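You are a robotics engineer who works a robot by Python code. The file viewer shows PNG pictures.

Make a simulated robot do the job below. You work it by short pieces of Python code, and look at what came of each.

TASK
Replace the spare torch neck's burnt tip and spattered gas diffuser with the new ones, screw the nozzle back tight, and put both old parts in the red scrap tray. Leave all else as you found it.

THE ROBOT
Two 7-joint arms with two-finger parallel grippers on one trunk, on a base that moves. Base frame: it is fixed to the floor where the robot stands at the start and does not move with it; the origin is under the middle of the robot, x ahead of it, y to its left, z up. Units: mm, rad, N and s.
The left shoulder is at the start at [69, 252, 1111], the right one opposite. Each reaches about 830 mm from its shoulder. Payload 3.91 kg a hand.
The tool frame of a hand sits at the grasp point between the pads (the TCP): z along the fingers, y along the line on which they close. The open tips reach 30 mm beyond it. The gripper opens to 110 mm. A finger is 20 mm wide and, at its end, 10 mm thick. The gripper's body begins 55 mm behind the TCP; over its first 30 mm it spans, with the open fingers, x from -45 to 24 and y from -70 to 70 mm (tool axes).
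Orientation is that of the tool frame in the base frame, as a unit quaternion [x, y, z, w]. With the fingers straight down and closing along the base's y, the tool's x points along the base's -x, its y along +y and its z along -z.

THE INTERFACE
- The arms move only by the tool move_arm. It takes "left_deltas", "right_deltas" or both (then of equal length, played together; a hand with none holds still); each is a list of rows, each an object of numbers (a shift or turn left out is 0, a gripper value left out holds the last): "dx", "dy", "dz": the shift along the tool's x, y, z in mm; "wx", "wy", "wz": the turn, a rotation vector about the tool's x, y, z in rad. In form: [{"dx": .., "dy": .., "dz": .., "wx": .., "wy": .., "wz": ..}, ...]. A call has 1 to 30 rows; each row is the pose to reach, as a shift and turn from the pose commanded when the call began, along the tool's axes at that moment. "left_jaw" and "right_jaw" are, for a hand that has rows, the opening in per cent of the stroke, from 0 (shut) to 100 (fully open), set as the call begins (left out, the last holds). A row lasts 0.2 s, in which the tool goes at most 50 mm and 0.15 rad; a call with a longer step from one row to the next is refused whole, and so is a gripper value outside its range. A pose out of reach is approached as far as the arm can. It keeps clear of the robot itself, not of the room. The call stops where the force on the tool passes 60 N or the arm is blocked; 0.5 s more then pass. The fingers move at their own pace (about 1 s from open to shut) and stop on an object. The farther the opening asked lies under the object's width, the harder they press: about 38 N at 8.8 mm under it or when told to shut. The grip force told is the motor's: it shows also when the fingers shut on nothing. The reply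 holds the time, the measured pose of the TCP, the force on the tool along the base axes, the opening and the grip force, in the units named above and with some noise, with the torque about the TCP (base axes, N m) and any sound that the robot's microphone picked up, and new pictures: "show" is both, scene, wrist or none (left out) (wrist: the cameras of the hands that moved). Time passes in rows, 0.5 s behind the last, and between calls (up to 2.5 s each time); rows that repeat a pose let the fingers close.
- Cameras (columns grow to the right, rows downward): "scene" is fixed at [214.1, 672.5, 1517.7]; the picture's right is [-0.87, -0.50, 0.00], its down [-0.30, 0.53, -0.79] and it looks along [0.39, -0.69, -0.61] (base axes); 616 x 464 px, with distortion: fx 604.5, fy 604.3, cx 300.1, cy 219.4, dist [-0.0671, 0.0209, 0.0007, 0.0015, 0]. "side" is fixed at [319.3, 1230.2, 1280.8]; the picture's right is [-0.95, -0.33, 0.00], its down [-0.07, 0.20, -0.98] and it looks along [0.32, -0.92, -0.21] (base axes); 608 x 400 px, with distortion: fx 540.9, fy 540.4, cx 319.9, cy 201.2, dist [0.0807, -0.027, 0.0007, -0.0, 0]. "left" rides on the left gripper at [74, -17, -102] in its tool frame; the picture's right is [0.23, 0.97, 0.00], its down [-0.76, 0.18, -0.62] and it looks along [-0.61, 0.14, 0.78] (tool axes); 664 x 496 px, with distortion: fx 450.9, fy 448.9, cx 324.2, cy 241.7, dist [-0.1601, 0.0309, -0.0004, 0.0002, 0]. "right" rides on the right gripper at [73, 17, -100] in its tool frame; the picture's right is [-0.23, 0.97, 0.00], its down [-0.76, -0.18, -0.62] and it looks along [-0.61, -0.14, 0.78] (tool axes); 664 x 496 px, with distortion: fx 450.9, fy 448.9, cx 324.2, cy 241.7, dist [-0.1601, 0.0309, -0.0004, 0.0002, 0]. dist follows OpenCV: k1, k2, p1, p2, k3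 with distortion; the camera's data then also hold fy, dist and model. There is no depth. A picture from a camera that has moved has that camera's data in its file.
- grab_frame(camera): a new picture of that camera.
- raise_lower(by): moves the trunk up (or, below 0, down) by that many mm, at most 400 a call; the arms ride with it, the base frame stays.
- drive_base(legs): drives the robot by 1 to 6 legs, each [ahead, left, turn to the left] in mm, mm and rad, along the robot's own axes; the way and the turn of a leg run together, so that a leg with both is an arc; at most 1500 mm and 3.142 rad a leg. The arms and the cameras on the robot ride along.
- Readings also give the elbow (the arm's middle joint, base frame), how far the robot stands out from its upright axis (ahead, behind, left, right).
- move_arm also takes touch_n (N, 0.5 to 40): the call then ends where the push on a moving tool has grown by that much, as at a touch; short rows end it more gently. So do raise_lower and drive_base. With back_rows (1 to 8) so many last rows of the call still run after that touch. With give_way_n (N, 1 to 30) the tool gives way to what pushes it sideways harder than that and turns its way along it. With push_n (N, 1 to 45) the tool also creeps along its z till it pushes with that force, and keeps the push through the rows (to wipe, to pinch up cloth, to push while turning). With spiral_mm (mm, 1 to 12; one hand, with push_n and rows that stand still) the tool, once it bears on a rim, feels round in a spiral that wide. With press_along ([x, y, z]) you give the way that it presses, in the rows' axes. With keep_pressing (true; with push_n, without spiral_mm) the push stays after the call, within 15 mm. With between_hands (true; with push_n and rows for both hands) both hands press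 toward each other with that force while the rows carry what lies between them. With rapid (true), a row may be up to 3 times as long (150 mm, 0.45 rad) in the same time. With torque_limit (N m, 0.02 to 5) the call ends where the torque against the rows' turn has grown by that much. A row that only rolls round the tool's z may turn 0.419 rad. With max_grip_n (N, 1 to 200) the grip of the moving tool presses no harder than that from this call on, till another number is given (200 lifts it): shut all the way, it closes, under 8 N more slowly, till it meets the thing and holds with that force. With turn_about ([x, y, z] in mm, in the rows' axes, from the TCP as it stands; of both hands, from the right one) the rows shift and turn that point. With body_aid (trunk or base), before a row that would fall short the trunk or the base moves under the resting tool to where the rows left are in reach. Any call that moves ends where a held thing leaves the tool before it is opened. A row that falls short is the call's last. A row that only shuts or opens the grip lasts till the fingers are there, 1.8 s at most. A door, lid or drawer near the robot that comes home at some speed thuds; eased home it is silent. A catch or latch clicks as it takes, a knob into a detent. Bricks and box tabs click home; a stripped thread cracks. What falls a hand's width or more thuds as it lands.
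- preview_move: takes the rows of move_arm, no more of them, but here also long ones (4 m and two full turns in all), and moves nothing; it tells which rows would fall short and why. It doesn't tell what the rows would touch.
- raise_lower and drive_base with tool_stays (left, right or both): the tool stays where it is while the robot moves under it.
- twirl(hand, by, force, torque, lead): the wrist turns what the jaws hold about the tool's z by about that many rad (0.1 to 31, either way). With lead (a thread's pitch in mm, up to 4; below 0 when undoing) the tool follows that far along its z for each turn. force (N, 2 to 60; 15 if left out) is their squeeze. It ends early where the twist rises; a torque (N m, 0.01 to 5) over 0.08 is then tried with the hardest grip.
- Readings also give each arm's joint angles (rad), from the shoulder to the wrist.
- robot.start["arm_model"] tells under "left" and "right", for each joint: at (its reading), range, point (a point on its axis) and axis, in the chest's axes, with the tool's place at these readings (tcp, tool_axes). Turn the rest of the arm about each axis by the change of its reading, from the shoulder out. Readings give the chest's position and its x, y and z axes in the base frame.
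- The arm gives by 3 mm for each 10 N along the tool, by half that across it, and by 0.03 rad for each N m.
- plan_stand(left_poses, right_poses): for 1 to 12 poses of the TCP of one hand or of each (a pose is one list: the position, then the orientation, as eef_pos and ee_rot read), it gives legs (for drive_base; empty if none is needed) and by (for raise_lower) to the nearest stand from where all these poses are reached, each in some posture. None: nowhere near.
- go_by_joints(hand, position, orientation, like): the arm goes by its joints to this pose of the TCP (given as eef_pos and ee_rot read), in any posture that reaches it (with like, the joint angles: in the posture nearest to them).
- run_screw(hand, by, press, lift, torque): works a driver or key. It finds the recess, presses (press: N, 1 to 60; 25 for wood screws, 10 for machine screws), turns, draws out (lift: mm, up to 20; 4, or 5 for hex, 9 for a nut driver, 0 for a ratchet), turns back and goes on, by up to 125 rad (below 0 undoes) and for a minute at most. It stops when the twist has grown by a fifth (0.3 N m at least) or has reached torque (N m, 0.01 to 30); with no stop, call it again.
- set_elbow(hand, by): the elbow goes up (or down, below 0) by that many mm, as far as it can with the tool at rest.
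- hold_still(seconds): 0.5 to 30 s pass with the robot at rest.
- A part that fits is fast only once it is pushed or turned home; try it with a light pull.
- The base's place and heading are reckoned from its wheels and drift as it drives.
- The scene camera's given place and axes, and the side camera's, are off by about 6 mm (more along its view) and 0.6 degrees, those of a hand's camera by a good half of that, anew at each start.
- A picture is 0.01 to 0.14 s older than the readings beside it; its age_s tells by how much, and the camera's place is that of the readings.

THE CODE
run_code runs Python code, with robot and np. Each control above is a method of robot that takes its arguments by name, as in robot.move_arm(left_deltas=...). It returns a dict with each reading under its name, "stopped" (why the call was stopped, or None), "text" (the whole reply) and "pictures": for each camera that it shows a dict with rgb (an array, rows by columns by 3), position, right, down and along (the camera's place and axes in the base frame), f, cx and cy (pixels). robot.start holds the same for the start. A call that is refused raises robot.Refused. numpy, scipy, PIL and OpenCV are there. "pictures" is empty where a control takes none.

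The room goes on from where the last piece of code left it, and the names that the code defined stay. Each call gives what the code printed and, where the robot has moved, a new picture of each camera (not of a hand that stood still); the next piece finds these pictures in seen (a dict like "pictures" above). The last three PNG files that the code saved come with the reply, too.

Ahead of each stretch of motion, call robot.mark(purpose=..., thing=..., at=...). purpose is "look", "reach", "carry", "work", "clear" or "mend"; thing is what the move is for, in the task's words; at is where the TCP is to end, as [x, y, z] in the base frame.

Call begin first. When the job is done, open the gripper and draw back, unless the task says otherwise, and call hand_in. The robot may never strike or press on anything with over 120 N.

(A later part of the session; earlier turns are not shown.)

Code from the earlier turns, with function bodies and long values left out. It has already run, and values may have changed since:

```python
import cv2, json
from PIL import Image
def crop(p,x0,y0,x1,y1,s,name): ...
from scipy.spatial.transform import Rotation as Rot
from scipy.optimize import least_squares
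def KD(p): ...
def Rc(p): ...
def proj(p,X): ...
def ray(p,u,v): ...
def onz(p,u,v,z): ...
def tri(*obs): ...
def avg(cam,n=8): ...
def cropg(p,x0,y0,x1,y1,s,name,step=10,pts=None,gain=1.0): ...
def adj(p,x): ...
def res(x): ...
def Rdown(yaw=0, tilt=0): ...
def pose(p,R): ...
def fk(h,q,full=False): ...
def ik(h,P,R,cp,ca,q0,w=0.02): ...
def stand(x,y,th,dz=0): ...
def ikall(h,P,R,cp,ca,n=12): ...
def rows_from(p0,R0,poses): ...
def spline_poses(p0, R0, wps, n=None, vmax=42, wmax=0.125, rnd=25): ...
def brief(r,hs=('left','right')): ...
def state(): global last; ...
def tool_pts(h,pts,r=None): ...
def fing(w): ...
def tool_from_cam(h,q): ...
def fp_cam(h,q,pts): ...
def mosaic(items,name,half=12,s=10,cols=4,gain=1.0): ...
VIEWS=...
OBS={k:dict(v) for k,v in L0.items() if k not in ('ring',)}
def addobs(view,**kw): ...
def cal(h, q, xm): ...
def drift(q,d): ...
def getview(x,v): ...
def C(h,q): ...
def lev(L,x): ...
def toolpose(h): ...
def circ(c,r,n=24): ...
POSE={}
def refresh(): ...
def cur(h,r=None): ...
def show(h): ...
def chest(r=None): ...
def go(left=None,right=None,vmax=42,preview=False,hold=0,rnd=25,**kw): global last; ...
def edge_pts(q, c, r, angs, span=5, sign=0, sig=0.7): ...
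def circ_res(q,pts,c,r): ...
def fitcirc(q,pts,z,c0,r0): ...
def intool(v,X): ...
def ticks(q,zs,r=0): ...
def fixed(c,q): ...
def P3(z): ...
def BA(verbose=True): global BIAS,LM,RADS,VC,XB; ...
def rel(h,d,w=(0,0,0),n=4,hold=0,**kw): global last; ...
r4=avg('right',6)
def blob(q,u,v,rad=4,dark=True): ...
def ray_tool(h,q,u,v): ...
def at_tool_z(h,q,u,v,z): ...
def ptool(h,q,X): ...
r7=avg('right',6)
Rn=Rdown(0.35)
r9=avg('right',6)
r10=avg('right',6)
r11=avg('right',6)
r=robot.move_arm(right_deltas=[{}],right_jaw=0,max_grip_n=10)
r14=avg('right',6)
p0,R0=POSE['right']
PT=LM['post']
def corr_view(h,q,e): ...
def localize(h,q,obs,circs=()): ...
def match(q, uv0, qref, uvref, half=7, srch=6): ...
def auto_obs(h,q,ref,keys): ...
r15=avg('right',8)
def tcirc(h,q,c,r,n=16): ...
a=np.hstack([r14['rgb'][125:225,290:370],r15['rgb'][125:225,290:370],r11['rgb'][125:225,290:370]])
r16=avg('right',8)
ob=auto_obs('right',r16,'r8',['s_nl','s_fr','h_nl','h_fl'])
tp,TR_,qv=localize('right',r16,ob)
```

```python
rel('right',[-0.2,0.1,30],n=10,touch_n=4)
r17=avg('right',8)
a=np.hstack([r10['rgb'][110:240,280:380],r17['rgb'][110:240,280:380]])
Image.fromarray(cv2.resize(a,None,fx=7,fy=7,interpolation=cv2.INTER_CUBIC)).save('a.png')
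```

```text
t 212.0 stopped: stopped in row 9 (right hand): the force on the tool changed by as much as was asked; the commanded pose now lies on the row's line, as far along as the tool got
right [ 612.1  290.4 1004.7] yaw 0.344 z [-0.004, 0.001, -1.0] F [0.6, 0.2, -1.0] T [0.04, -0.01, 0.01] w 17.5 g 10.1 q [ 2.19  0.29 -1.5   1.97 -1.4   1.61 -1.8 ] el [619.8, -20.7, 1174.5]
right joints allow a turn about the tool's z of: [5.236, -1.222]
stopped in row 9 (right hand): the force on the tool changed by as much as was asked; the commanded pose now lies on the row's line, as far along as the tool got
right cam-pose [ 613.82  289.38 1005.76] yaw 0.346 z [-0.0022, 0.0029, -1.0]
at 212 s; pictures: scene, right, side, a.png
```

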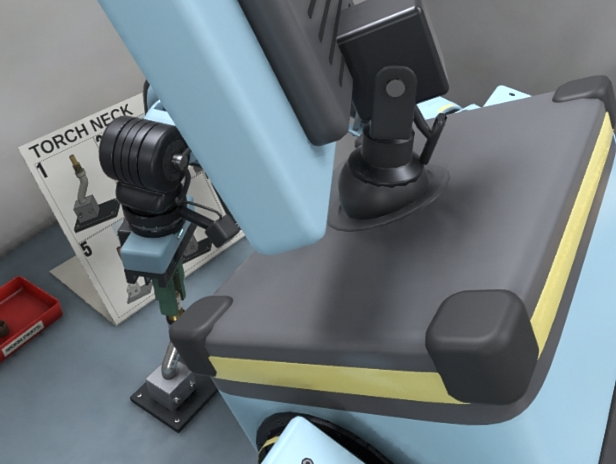

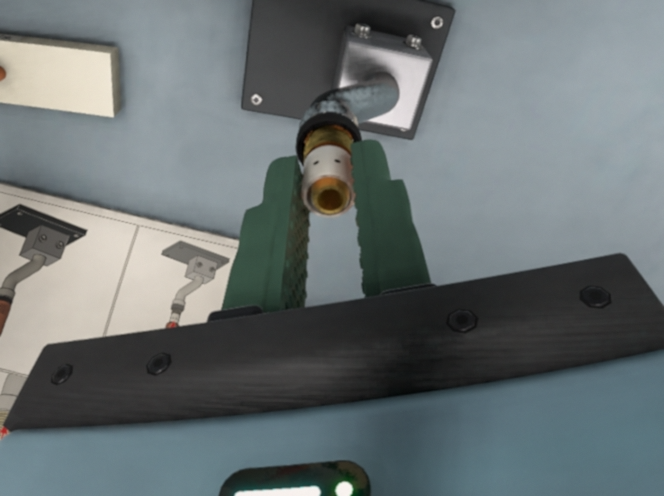

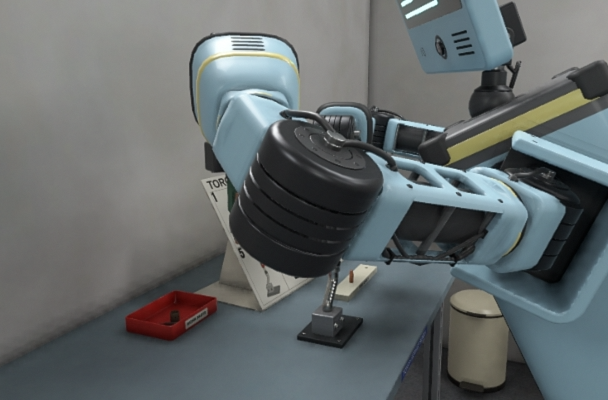

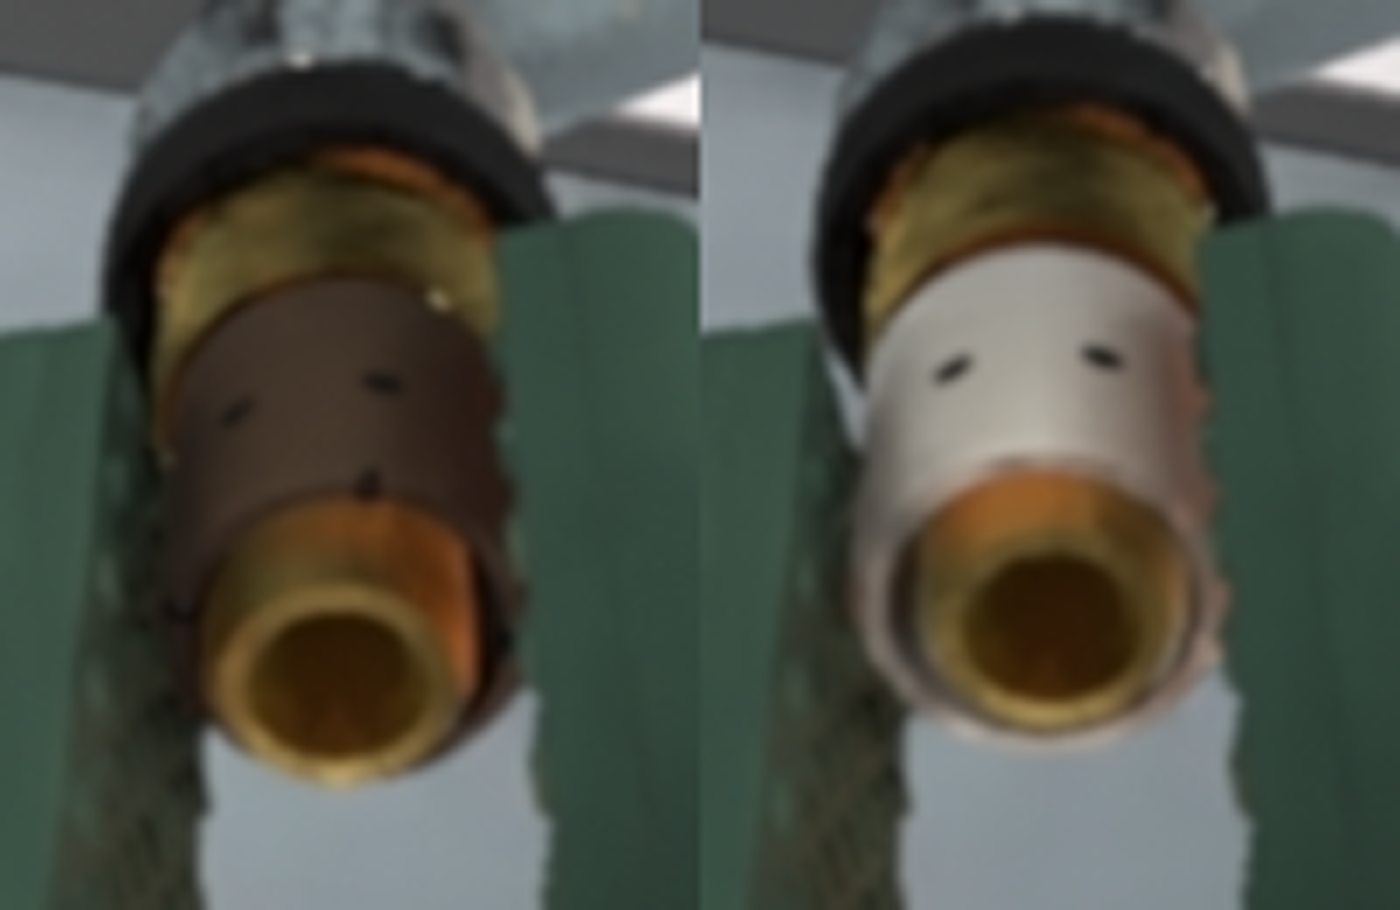

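```python
robot.mark(purpose='clear',thing='new gas diffuser',at=[612.5,289.3,1005])
r=robot.move_arm(right_deltas=[{}],right_jaw=24); last=r; brief(r,['right']); refresh()
r18=avg('right',8)
a=np.hstack([r9['rgb'][110:240,280:380],r18['rgb'][104:234,283:383]])
Image.fromarray(cv2.resize(a,None,fx=7,fy=7,interpolation=cv2.INTER_CUBIC)).save('a.png')
```

```text
t 212.3 stopped: None
right [ 613.1  287.2 1005. ] yaw 0.346 z [-0.002, 0.002, -1.0] F [0.0, -0.3, 0.9] T [-0.01, 0.01, 0.01] w 26.4 g 0.2 q [ 2.19  0.29 -1.5   1.98 -1.4   1.61 -1.8 ] el [617.8, -18.7, 1173.8]
right joints allow a turn about the tool's z of: [5.236, -1.222]
at 212 s; pictures: scene, right, side, a.png
```

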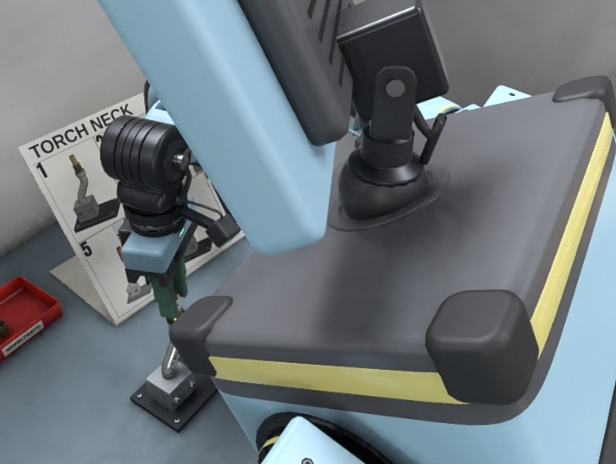

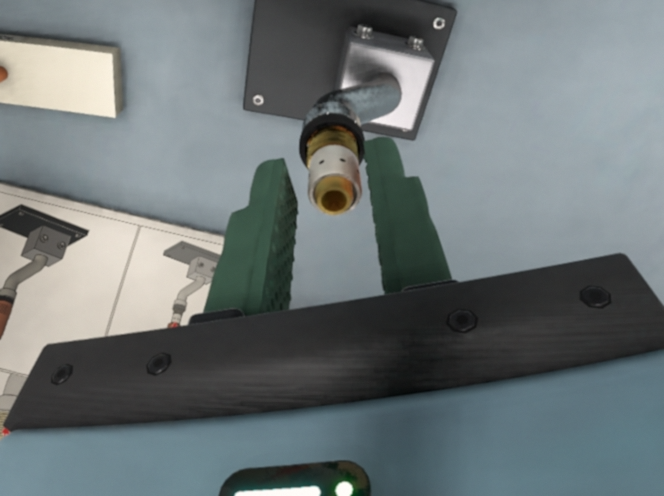

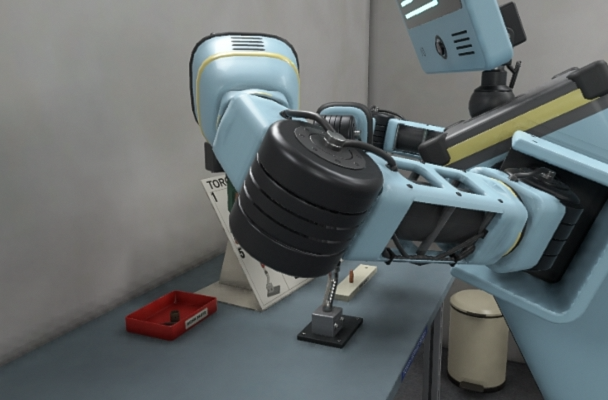

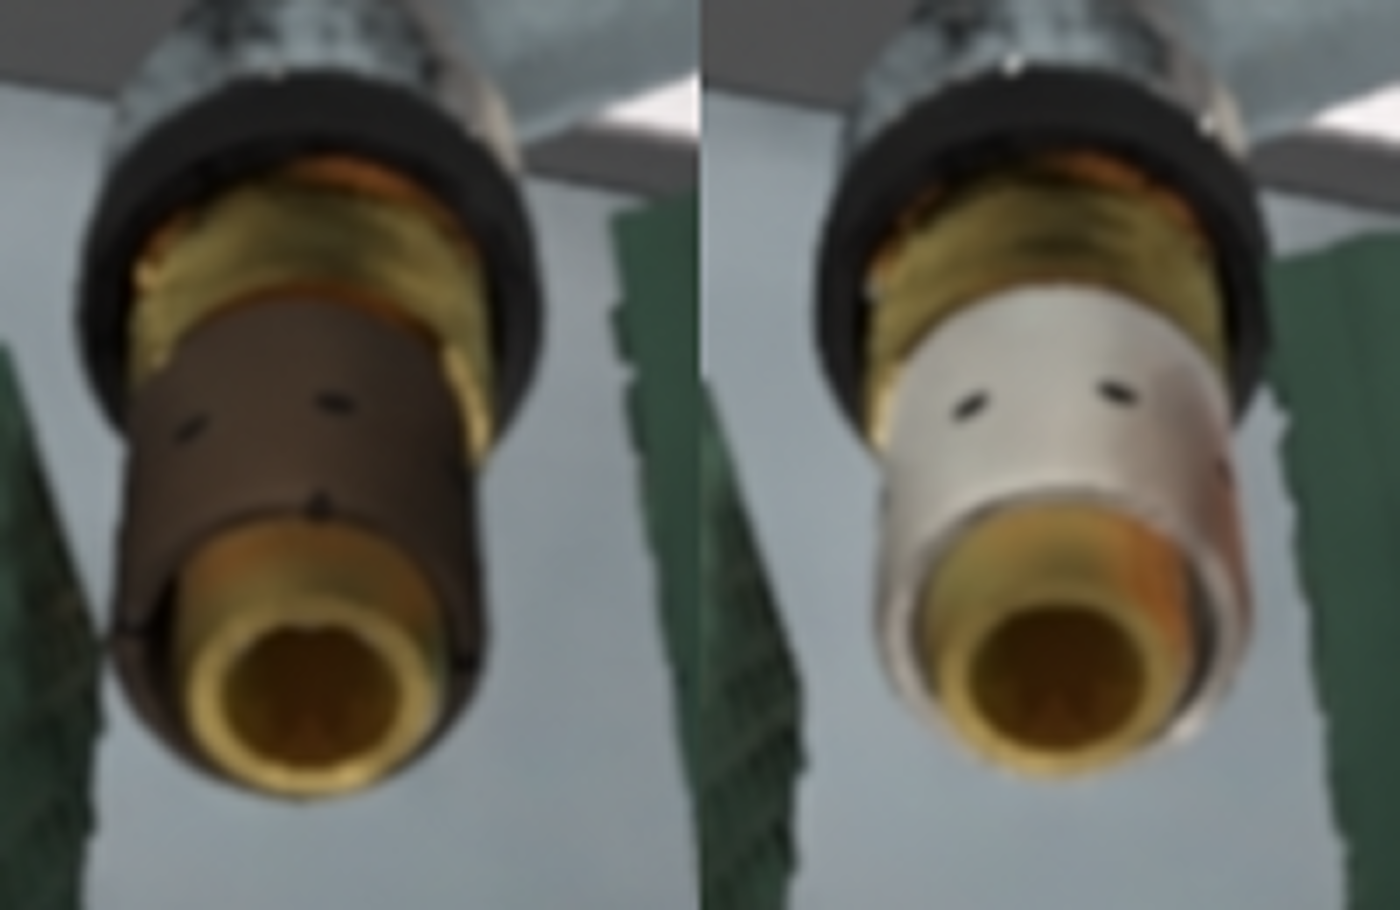

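```python
p0,R0=POSE['right']; T=LM['tip_top']
robot.mark(purpose='reach',thing='new tip',at=[float(T[0]),float(T[1]),870])
go(right=[(p0+[0,0,50],R0),([622,200,1050],Rn),([T[0],T[1],960],Rn),([T[0],T[1],903],Rn)],vmax=36,rnd=25)
r19=avg('right',8); q=C('right',r19)
pp={k:proj(q,LM[k]) for k in ['hole','tip_top','h_nl','h_fl','h_nr','h_fr']}
mosaic([(r19,*uv) for uv in pp.values()],'b.png',cols=3); print(pp)
```

```text
t 215.6 stopped: None
right [636.4  74.1 901.6] yaw 0.346 z [-0.004, 0.001, -1.0] F [0.0, 0.7, 0.0] T [0.0, 0.0, -0.01] w 26.4 g 0.0 q [ 1.97  0.96 -1.59  2.2  -1.66  1.53 -2.25] el [505.8, -207.8, 1110.0]
right joints allow a turn about the tool's z of: [5.236, -0.698]
right cam-pose [636.97  72.13 901.72] yaw 0.345 z [-0.0027, 0.0029, -1.0]
{'hole': array([69.57, 86.63]), 'tip_top': array([328.58, 160.45]), 'h_nl': array([522.7 , 116.58]), 'h_fl': array([483.43, 201.59]), 'h_nr': array([18.02, 29.99]), 'h_fr': array([ 32.77, 129.35])}
at 216 s; pictures: scene, right, side, b.png
```

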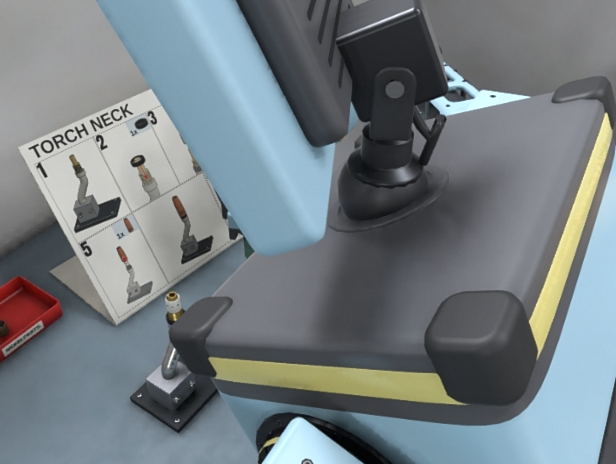

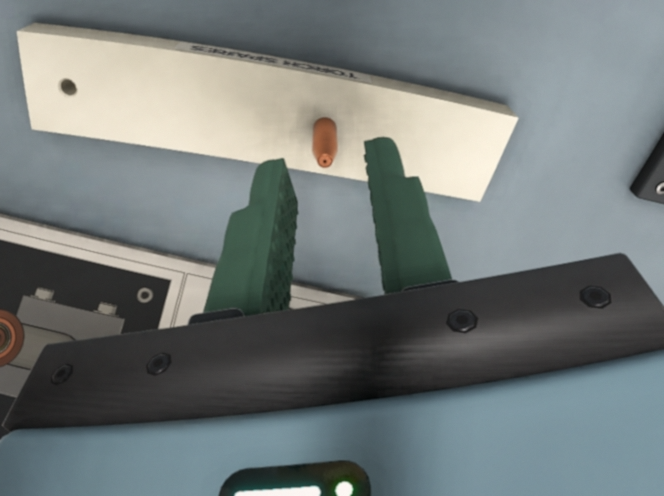

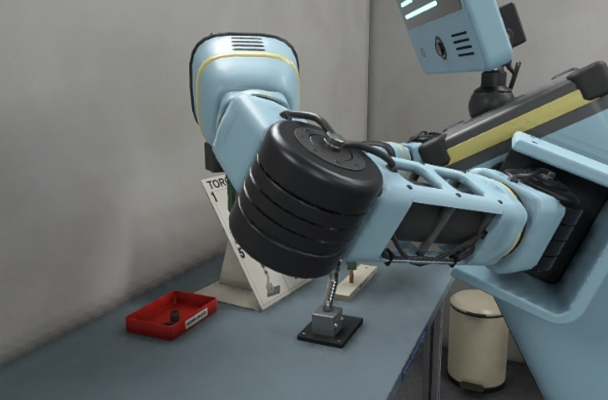

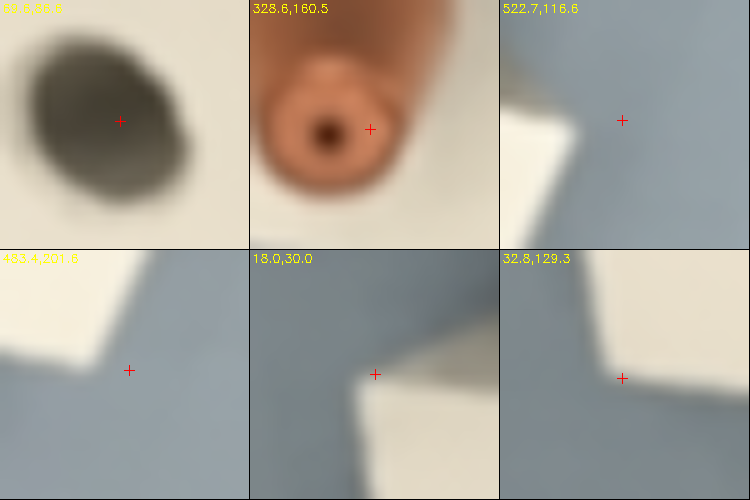

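```python
ob=dict(hole=(68.2,86.4,0.7),tip_top=(324.5,160.9),h_nl=(518.3,117.2),h_fl=(479.8,201.9),h_nr=(16,30.4),h_fr=(31.2,129.4))
tp,TR_,qv=localize('right',r19,ob)
d=TR_.inv().apply(LM['tip_top']-tp); print(d, at_tool_z('right',r19,324.5,160.9,d[2]))
rel('right',[d[0],d[1],d[2]-7.5],n=4,right_jaw=17)
r20=avg('right',8)
cropg(r20,285,130,375,230,8,'a.png',pts=ptool('right',r20,[[0,0,z] for z in (7.5,37)]))
```

```text
corr [-0.66  1.4   0.7  -0.21  0.01  1.7 ] res [-1.   0.8  0.2 -0.5  0.8 -0.1 -0.2 -0.2  0.6  0.4 -0.6 -0.1]
[ 0.19 -1.45 39.  ] [ 0.13 -1.5  39.  ]
t 217.0 stopped: None
right [637.3  71.8 869.8] yaw 0.354 z [0.001, 0.004, -1.0] F [-0.9, 0.4, 0.0] T [-0.01, -0.01, -0.02] w 19.8 g 0.0 q [ 1.9   0.96 -1.62  2.19 -1.74  1.48 -2.27] el [506.4, -207.7, 1092.2]
right joints allow a turn about the tool's z of: [5.236, -0.698]
right cam-pose [637.4   71.44 871.53] yaw 0.354 z [-0.0017, 0.0066, -1.0]
at 217 s; pictures: scene, right, side, a.png
```

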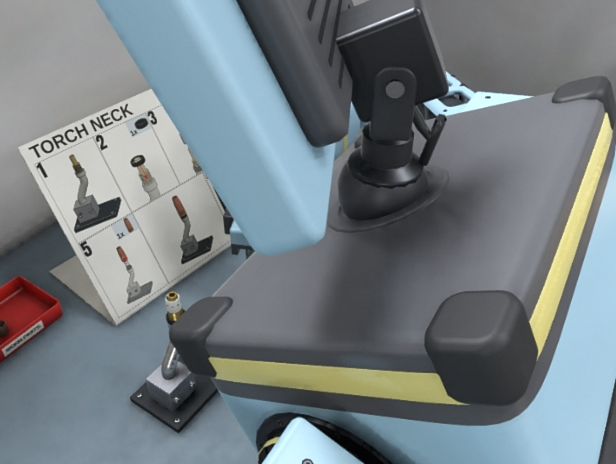

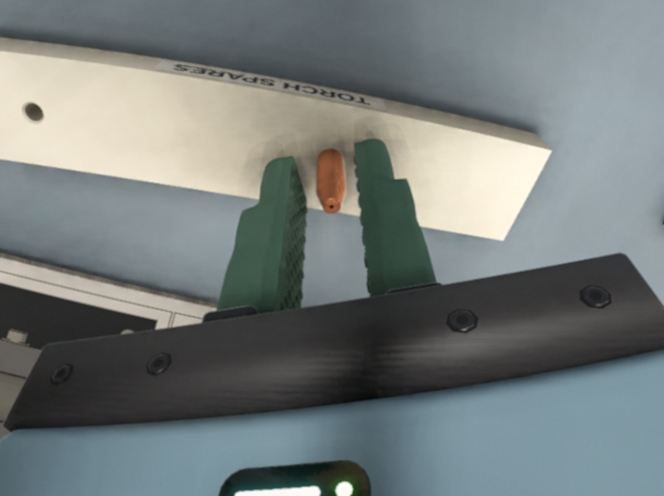

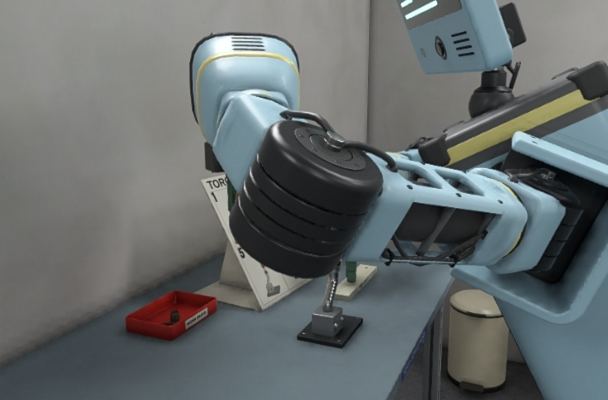

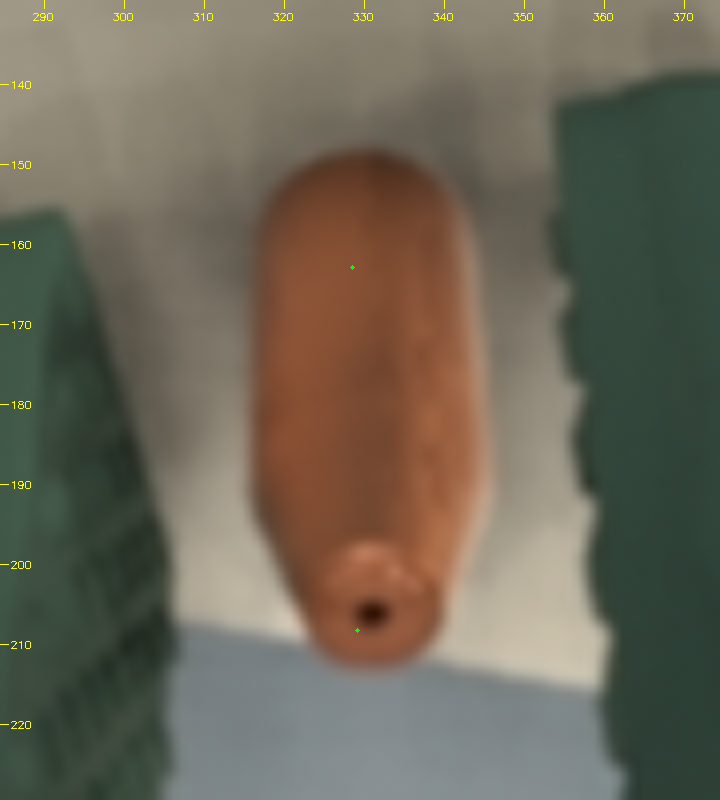

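```python
r=robot.move_arm(right_deltas=[{}],right_jaw=0,max_grip_n=25); last=r; brief(r,['right']); refresh()
r21=avg('right',6)
p0,R0=POSE['right']; PT=LM['post']
if r['right_gripper_width']>6:
    robot.mark(purpose='carry',thing='new tip',at=[float(PT[0]),float(PT[1]),1030])
    go(right=[(p0+[0,0,70],R0),([622,180,1065],Rn),([PT[0],PT[1]-20,1082],Rn),([PT[0],PT[1],1072],Rn),([PT[0],PT[1],1047],Rn)],vmax=32,rnd=28)
```

```text
t 218.2 stopped: None
right [637.5  71.6 869.6] yaw 0.350 z [-0.001, 0.006, -1.0] F [0.0, 0.3, -0.6] T [0.03, 0.01, 0.02] w 8.3 g 27.8 q [ 1.9   0.96 -1.62  2.18 -1.74  1.48 -2.27] el [506.4, -207.7, 1092.2]
right joints allow a turn about the tool's z of: [5.236, -0.698]
t 221.9 stopped: None
right [ 608.6  291.4 1045.3] yaw 0.348 z [0.005, -0.003, -1.0] F [0.0, 0.2, -1.1] T [0.02, 0.01, 0.02] w 8.3 g 27.5 q [ 2.25  0.27 -1.44  1.95 -1.33  1.67 -1.8 ] el [616.6, -11.9, 1197.9]
right joints allow a turn about the tool's z of: [5.061, -1.222]
right cam-pose [ 608.45  290.64 1045.6 ] yaw 0.347 z [0.0042, -0.0012, -1.0]
at 222 s; pictures: scene, right, side
```

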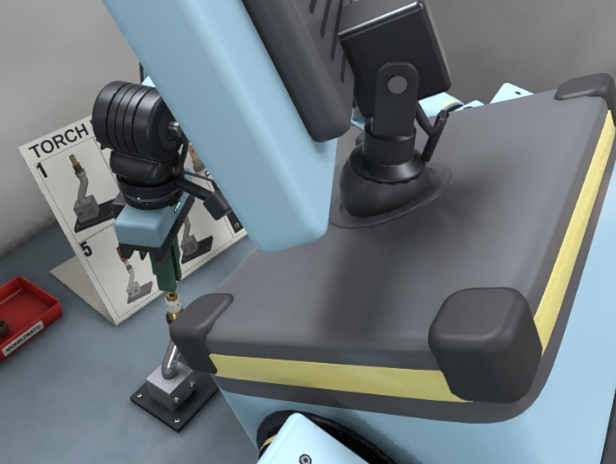

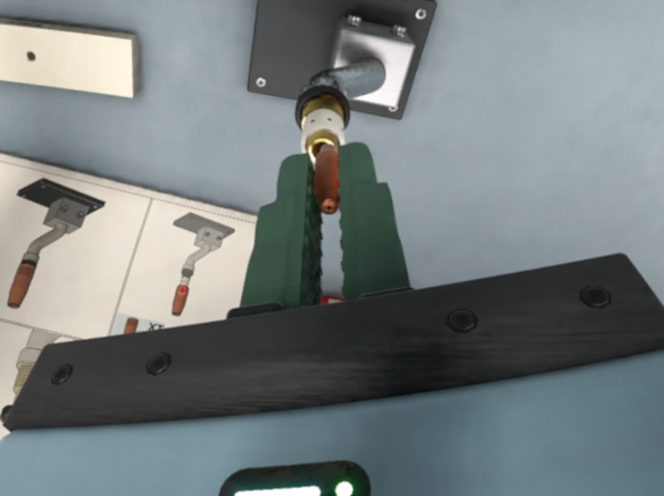

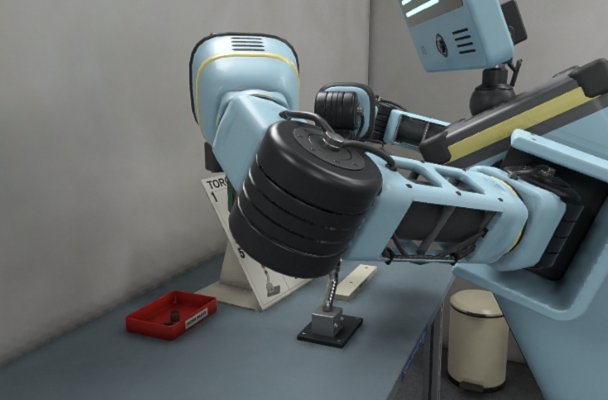

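```python
r22=avg('right',8)
ob=auto_obs('right',r22,'r8',['s_nl','s_fr','h_nl','h_fl'])
tp,TR_,qv=localize('right',r22,ob)
print('tool',tp,TR_.as_matrix()[:,2].round(4).tolist(),'post in tool',TR_.inv().apply(LM['post']-tp))
cropg(r22,290,80,360,225,8,'a.png',pts=np.r_[proj(qv,np.r_[circ(P3(992.6),5.55,16),circ(P3(955.5),12.8,16)])])
a=np.hstack([r21['rgb'][130:225,300:355],r22['rgb'][130:225,300:355],r7['rgb'][130:225,300:355]])
Image.fromarray(cv2.resize(a,None,fx=8,fy=8,interpolation=cv2.INTER_CUBIC)).save('b.png')
uv=blob(r22,329,205.5,2.5); print(uv,[at_tool_z('right',r22,*uv,z) for z in (7,7.5,8)])
ob21=auto_obs('right',r21,'r12',['h_fl']); 
```

```text
corr [ 0.24  0.79  0.62  0.52 -0.38  1.2 ] res [ 0.4 -0.   0.8 -0.4 -0.7  0.7 -0.1  0.1]
tool [ 608.69  291.44 1046.22] [0.0046, -0.0007, -1.0] post in tool [-2.63 -3.2  53.59]
(np.float64(328.8), np.float64(207.5)) [array([0.67, 0.03, 7.  ]), array([ 0.34, -0.04,  7.5 ]), array([ 0.  , -0.11,  8.  ])]
at 222 s; pictures: a.png, b.png
```

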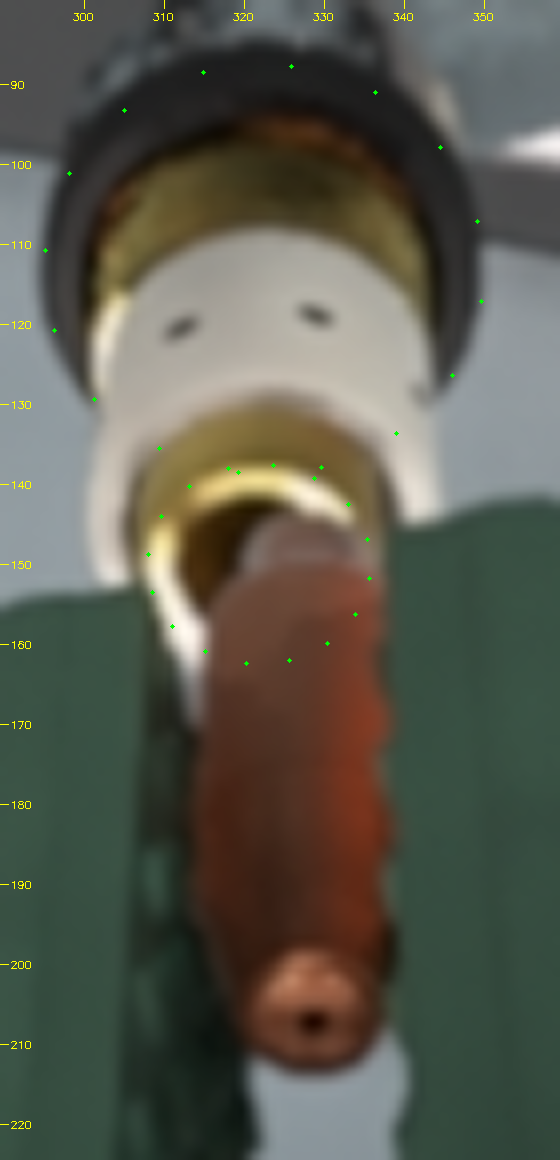

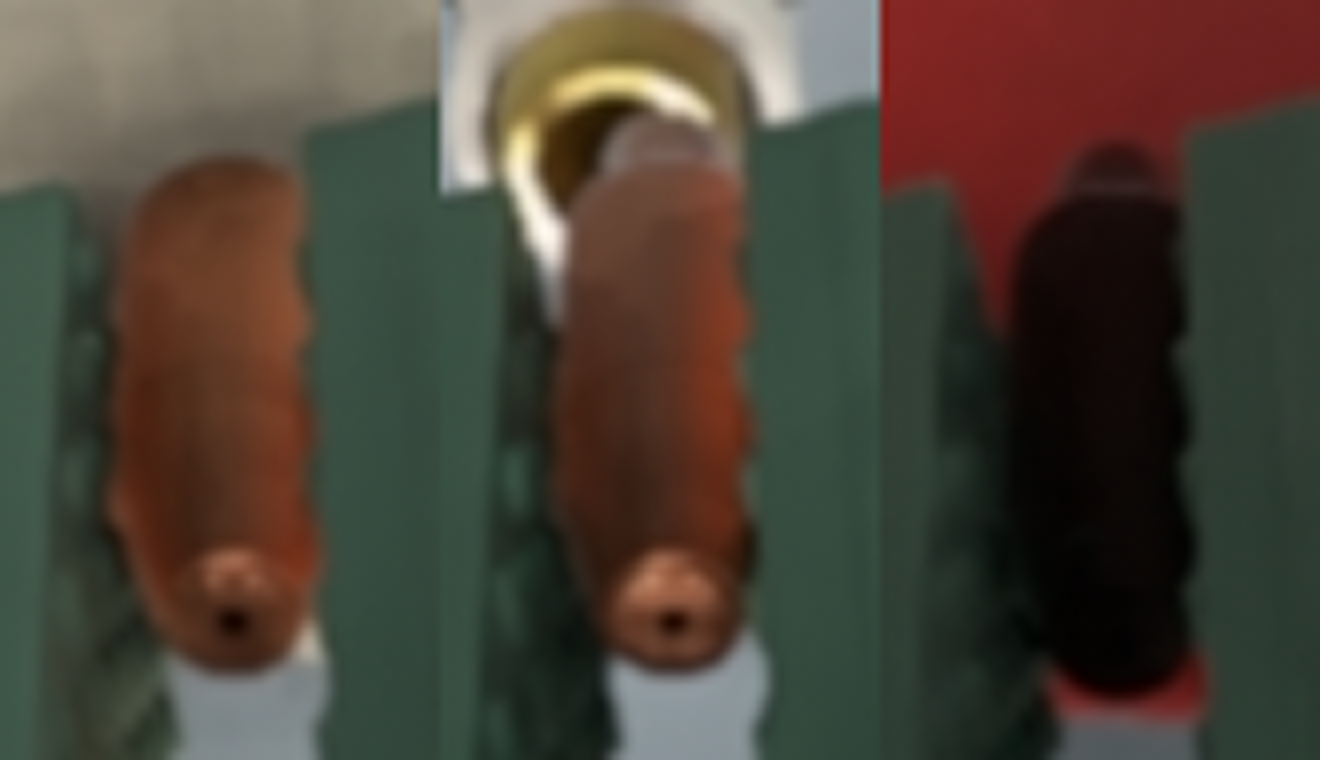

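```python
rel('right',[-3.1,-3.1,5.3],n=3)
r23=avg('right',8)
ob=auto_obs('right',r23,'r8',['s_nl','s_fr','h_nl','h_fl'])
tp,TR_,qv=localize('right',r23,ob)
print('tool',tp,TR_.as_matrix()[:,2].round(4).tolist(),'post in tool',TR_.inv().apply(LM['post']-tp))
cropg(r23,290,80,360,225,8,'a.png',pts=np.r_[proj(qv,np.r_[circ(P3(992.6),5.55,16),circ(P3(955.5),12.8,16)])])
```

```text
t 222.8 stopped: None
right [ 612.6  290.1 1039.4] yaw 0.348 z [0.007, -0.003, -1.0] F [-0.2, 0.4, -0.6] T [0.02, -0.02, 0.03] w 8.3 g 27.4 q [ 2.24  0.28 -1.45  1.94 -1.35  1.67 -1.81] el [615.7, -16.9, 1197.4]
right joints allow a turn about the tool's z of: [5.236, -1.222]
right cam-pose [ 614.07  289.19 1038.82] yaw 0.348 z [0.0045, -0.0012, -1.0]
corr [-0.67  0.96  0.92  0.57  1.05  0.75] res [ 0.9 -0.3  0.7 -0.4 -0.6  0.6 -0.5  0. ]
tool [ 613.4   290.15 1039.74] [0.0034, -0.0006, -1.0] post in tool [ 1.29 -0.42 47.09]
at 223 s; pictures: scene, right, side, a.png
```

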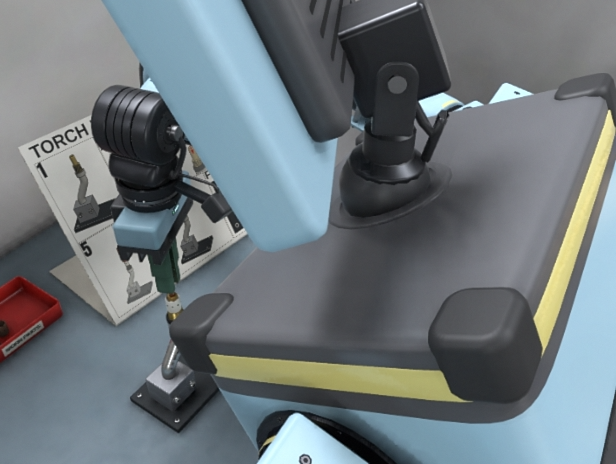

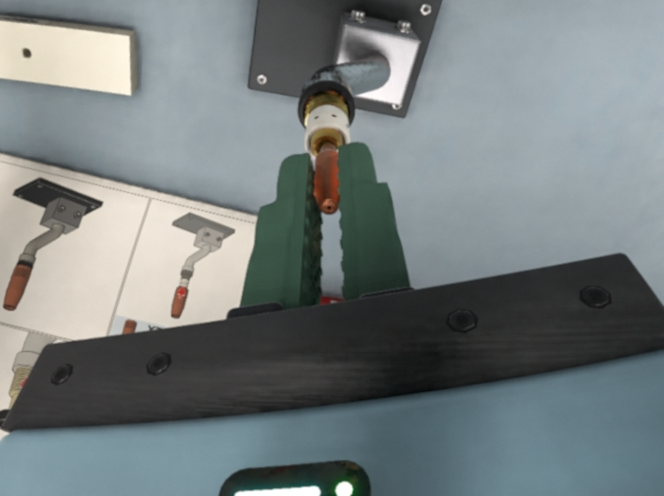

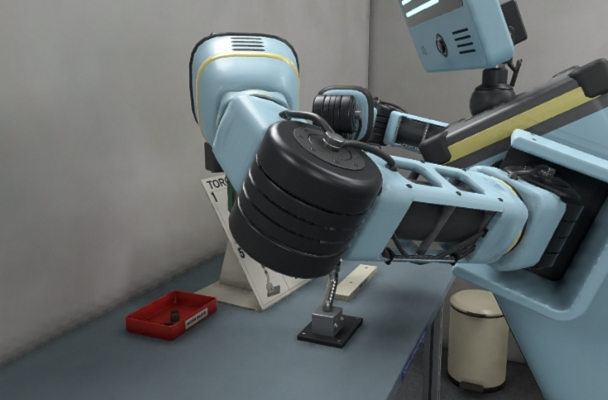

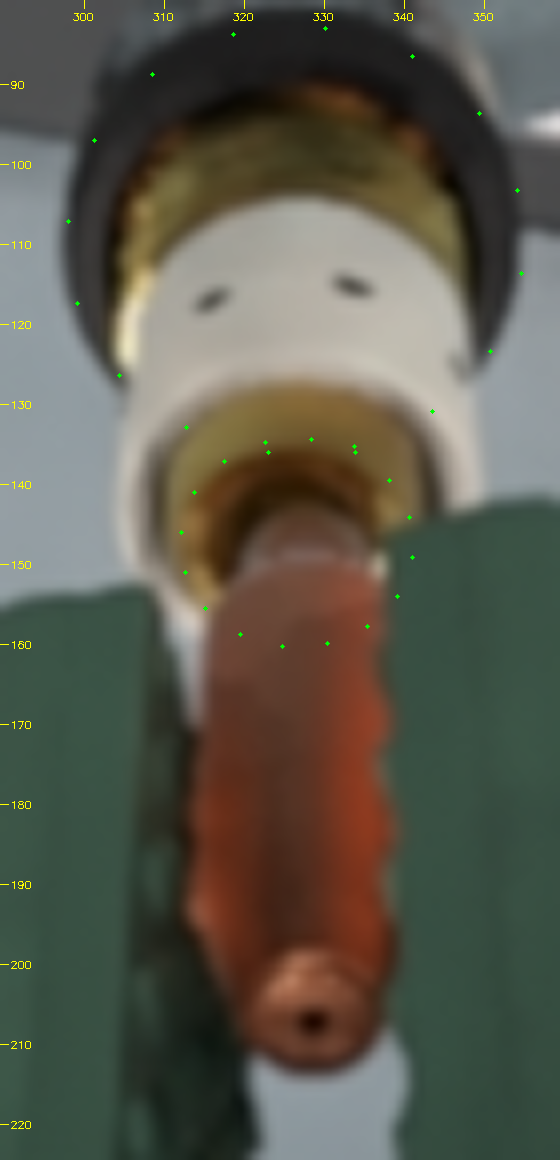

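```python
rows=[dict(dx=0.5,dy=-0.3,dz=float(z)) for z in np.arange(1.5,12.1,1.5)]
r=robot.move_arm(right_deltas=rows,touch_n=4); last=r; brief(r,['right']); refresh()
r24=avg('right',8)
ob=auto_obs('right',r24,'r8',['s_nl','s_fr','h_nl','h_fl'])
tp,TR_,qv=localize('right',r24,ob)
print('tool',tp,TR_.as_matrix()[:,2].round(4).tolist(),'post in tool',TR_.inv().apply(LM['post']-tp))
cropg(r24,290,80,360,225,8,'a.png')
```

```text
t 224.7 stopped: None
right [ 613.   288.9 1028.9] yaw 0.350 z [0.006, -0.001, -1.0] F [0.3, 0.9, 0.9] T [0.07, -0.01, 0.01] w 8.3 g 27.6 q [ 2.22  0.28 -1.46  1.96 -1.37  1.65 -1.81] el [617.3, -19.5, 1187.8]
right joints allow a turn about the tool's z of: [5.236, -1.222]
corr [-0.94  0.54  0.33  0.13  1.42  1.43] res [ 0.3 -0.5  0.9 -0.3 -0.6  0.9 -0.2 -0.3]
tool [ 613.02  289.16 1029.9 ] [0.0049, -0.0004, -1.0] post in tool [ 0.61  0.38 37.25]
at 225 s; pictures: scene, right, side, a.png
```

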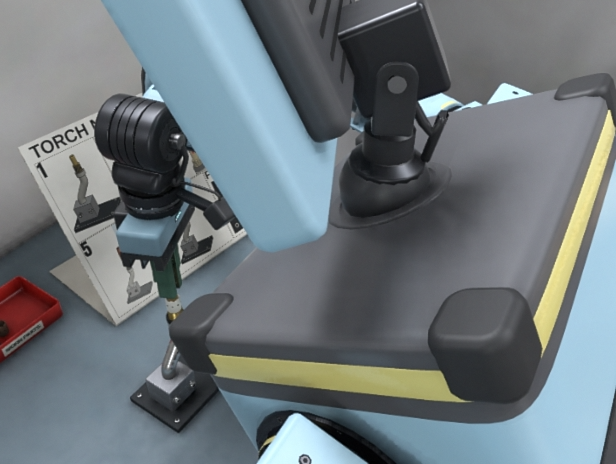

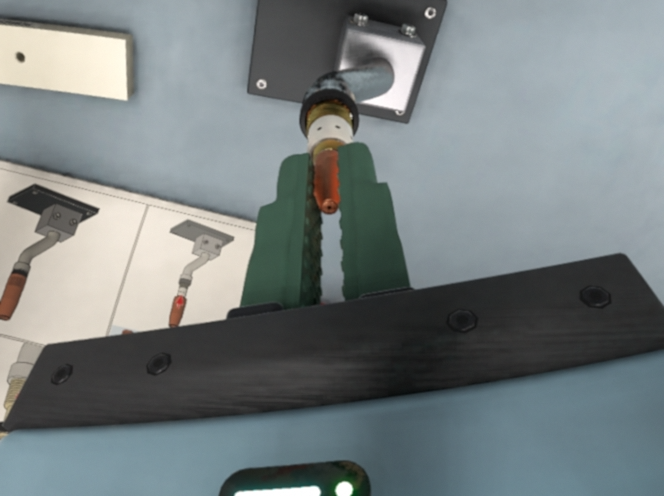

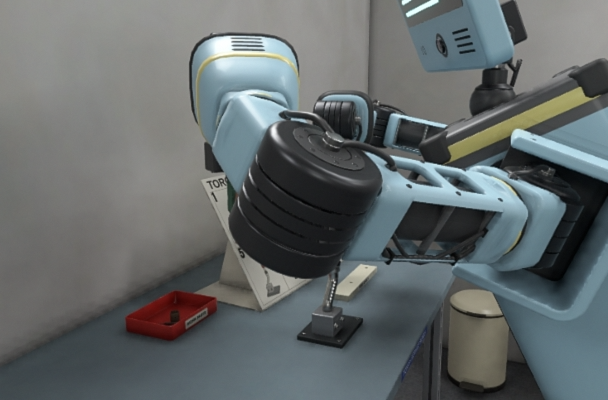

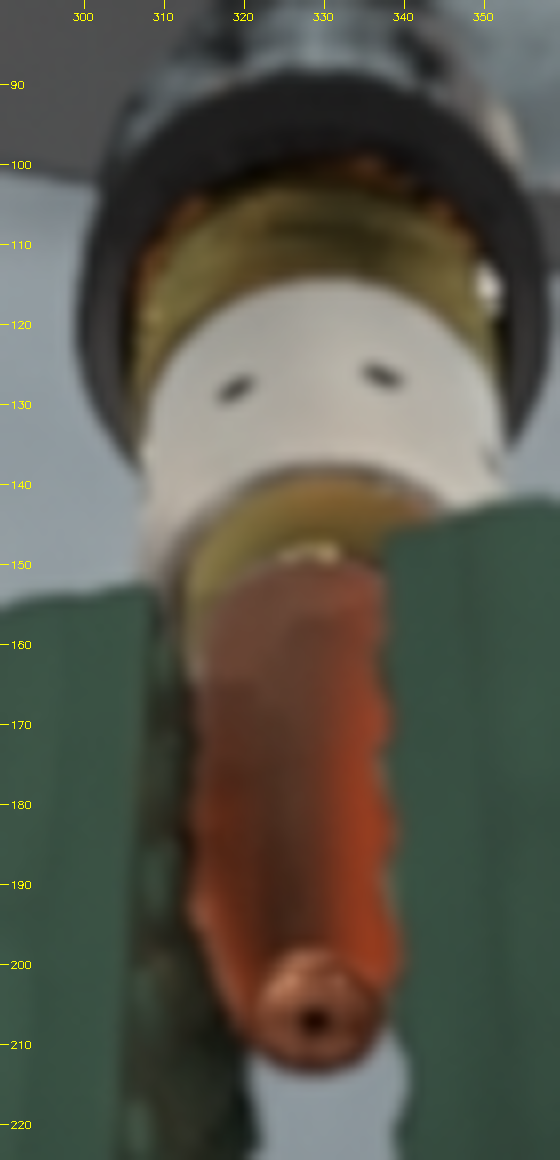

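```python
robot.mark(purpose='work',thing='new tip',at=[612.5,289.3,1028])
r=robot.twirl(hand='right',by=15,force=20,torque=0.3,lead=1.0); last=r; brief(r,['right']); refresh(); show('right')
r25=avg('right',8)
a=np.hstack([r4['rgb'][85:235,280:380],r25['rgb'][85:235,280:380]])
Image.fromarray(cv2.resize((a*1.4).clip(0,255).astype(np.uint8),None,fx=7,fy=7,interpolation=cv2.INTER_CUBIC)).save('a.png')
```

```text
t 268.4 stopped: None
right [ 611.6  289.4 1030.3] yaw -2.019 z [-0.003, -0.021, -1.0] F [-0.2, 0.8, -0.4] T [0.01, 0.01, -0.01] w 15.6 g 0.0 q [ 2.09  0.25 -1.34  1.94 -1.43  1.8   0.58] el [626.9, -6.9, 1154.8]
fingers rolled: 14.992
strokes: 6
right cam-pose [ 613.36  289.29 1031.94] yaw -2.019 z [-0.004, -0.0194, -0.9998]
at 268 s; pictures: scene, right, side, a.png
```

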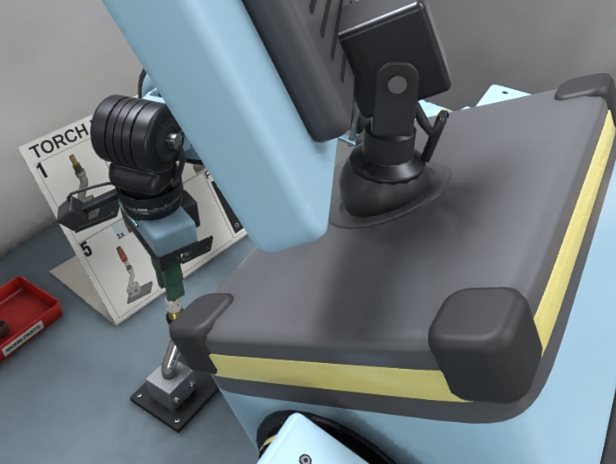

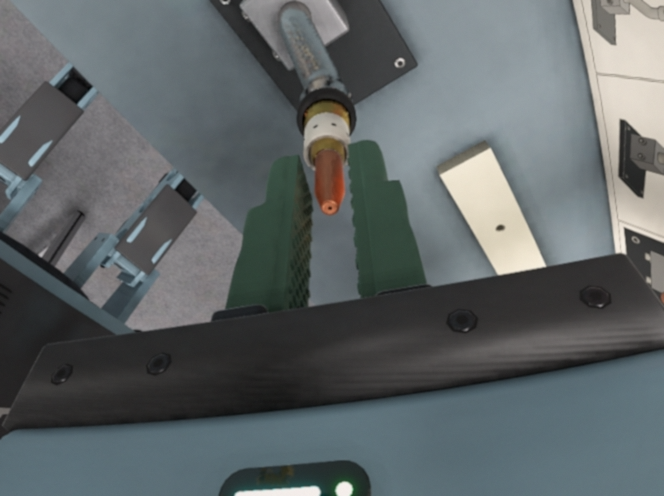

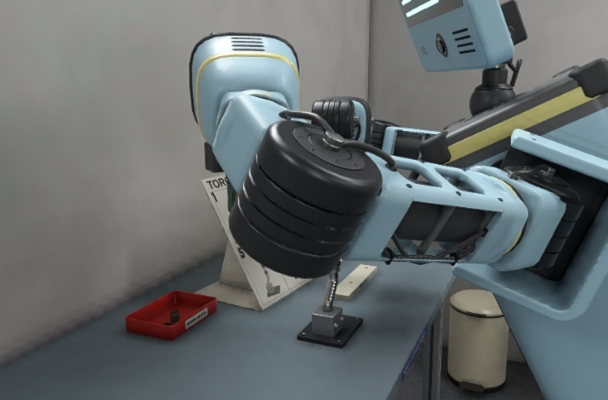

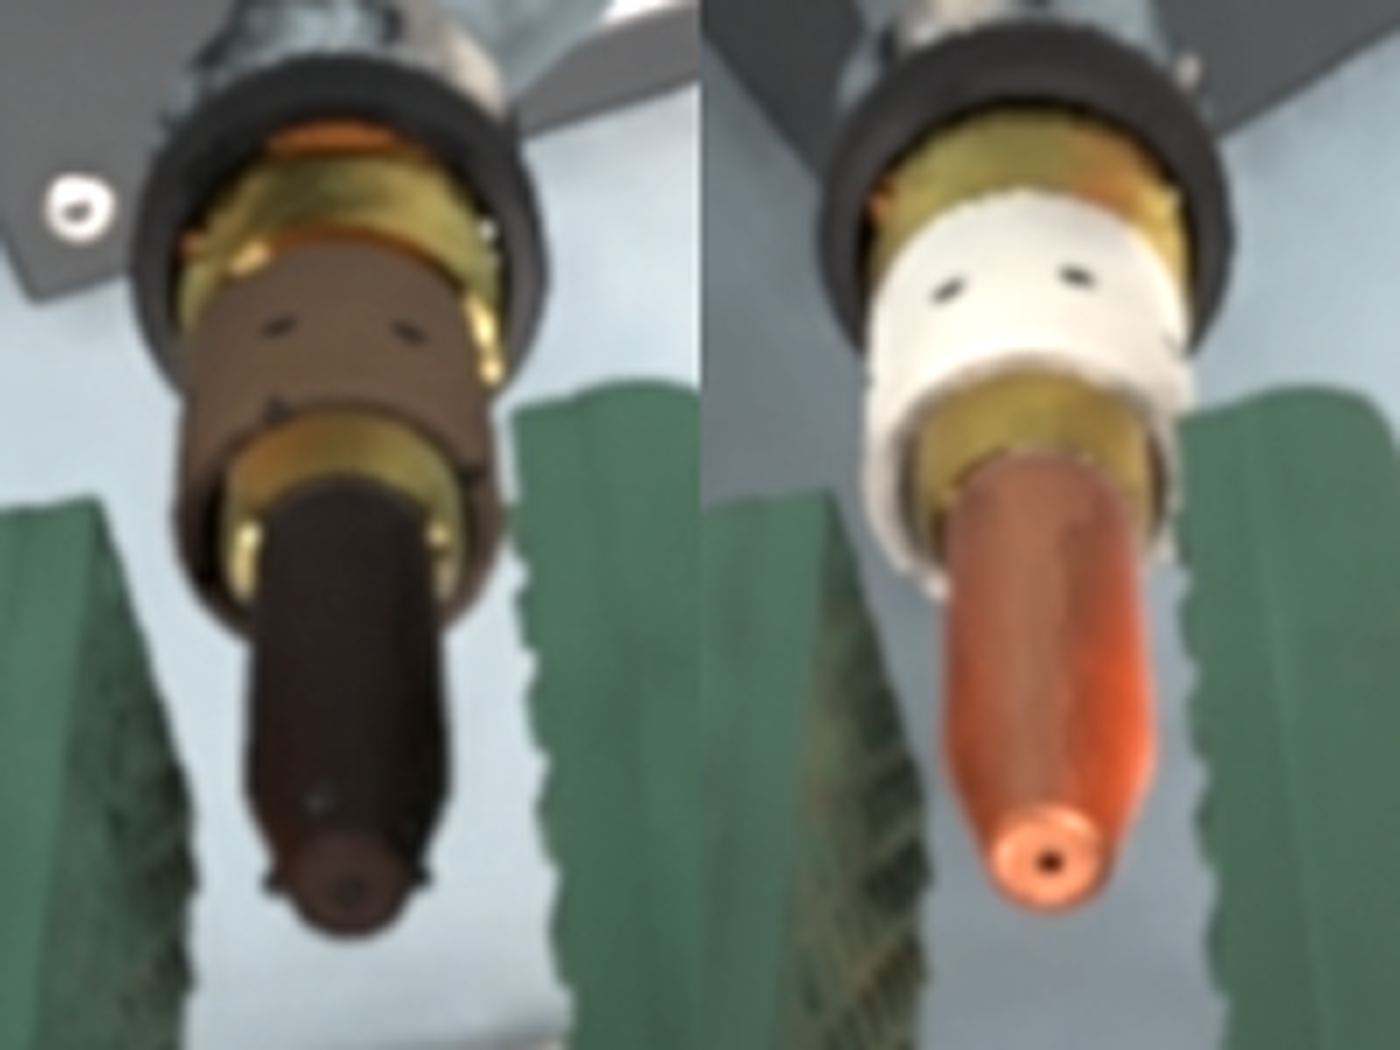

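```python
q=C('right',r25)
pp={k:proj(q,LM[k]) for k in ['s_fr','s_fl','h_nl','h_fl','tip_base','b_fl','otip']}
mosaic([(r25,*uv) for uv in pp.values()],'b.png',cols=4); print(pp)
print(r['text'])
```

```text
Traceback (most recent call last):
  File "code65", line 4, in <module>
    mosaic([(r25,*uv) for uv in pp.values()],'b.png',cols=4); print(pp)
    ~~~~~~^^^^^^^^^^^^^^^^^^^^^^^^^^^^^^^^^^^^^^^^^^^^^^^^^^
  File "code19", line 7, in mosaic
    im=cv2.resize(np.ascontiguousarray((im*gain).clip(0,255).astype(np.uint8)),None,fx=s,fy=s,interpolation=cv2.INTER_CUBIC)
cv2.error: OpenCV(4.12.0) /io/opencv/modules/imgproc/src/resize.cpp:4208: error: (-215:Assertion failed) !ssize.empty() in function 'resize'
at 268 s; pictures: none, as the robot has not moved
```

```python
pp={k:v for k,v in pp.items() if 0<v[0]<664 and 0<v[1]<496}
mosaic([(r25,*uv) for uv in pp.values()]+[(r25,225,2)],'b.png',cols=4); print(pp)
print(r['text'])
```

```text
{'s_fr': array([398.58,  62.31]), 'h_nl': array([437.8 , 174.24]), 'h_fl': array([489.05, 146.94]), 'tip_base': array([499.14, 227.32]), 'otip': array([326.68, 205.45])}
clock: 268.4
left_eef_pos: [638.4, 600.7, 1117.3]
left_ee_rot: [-0.444, 0.896, 0.0, 0.002]
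left_contact_force: [0.0, 0.2, -1.6]
left_mean force: [0.1, 0.12, -1.06]
left_torque: [-0.03, 0.0, 0.0]
left_gripper_width: 25.4
left_finger_force: 37.9
left_joint angles: [2.393, 1.086, -1.407, 2.039, 1.941, -1.906, 1.957]
left_elbow: [467.8, 830.7, 1196.0]
right_eef_pos: [611.6, 289.4, 1030.3]
right_ee_rot: [0.846, 0.532, -0.007, 0.008]
right_contact_force: [-0.2, 0.8, -0.4]
right_mean force: [-0.21, -0.23, 0.06]
right_torque: [0.01, 0.01, -0.01]
right_gripper_width: 15.6
right_finger_force: 0.0
right_joint angles: [2.094, 0.251, -1.337, 1.943, -1.433, 1.801, 0.581]
right_elbow: [626.9, -6.9, 1154.8]
trunk travel left (down, up): [-394.0, 120.0]
robot x, y, heading: [228.9, 300.4, -0.008]
stands out: [465.0, 293.0, 603.0, 368.0]
chest position: [278.4, 301.2, 1139.4]
chest axes: [[0.8881, -0.0058, -0.4596], [0.0065, 1.0, 0.0], [0.4596, -0.0029, 0.8881]]
fingers rolled: 14.992
strokes: 6
at 268 s; pictures: b.png
```

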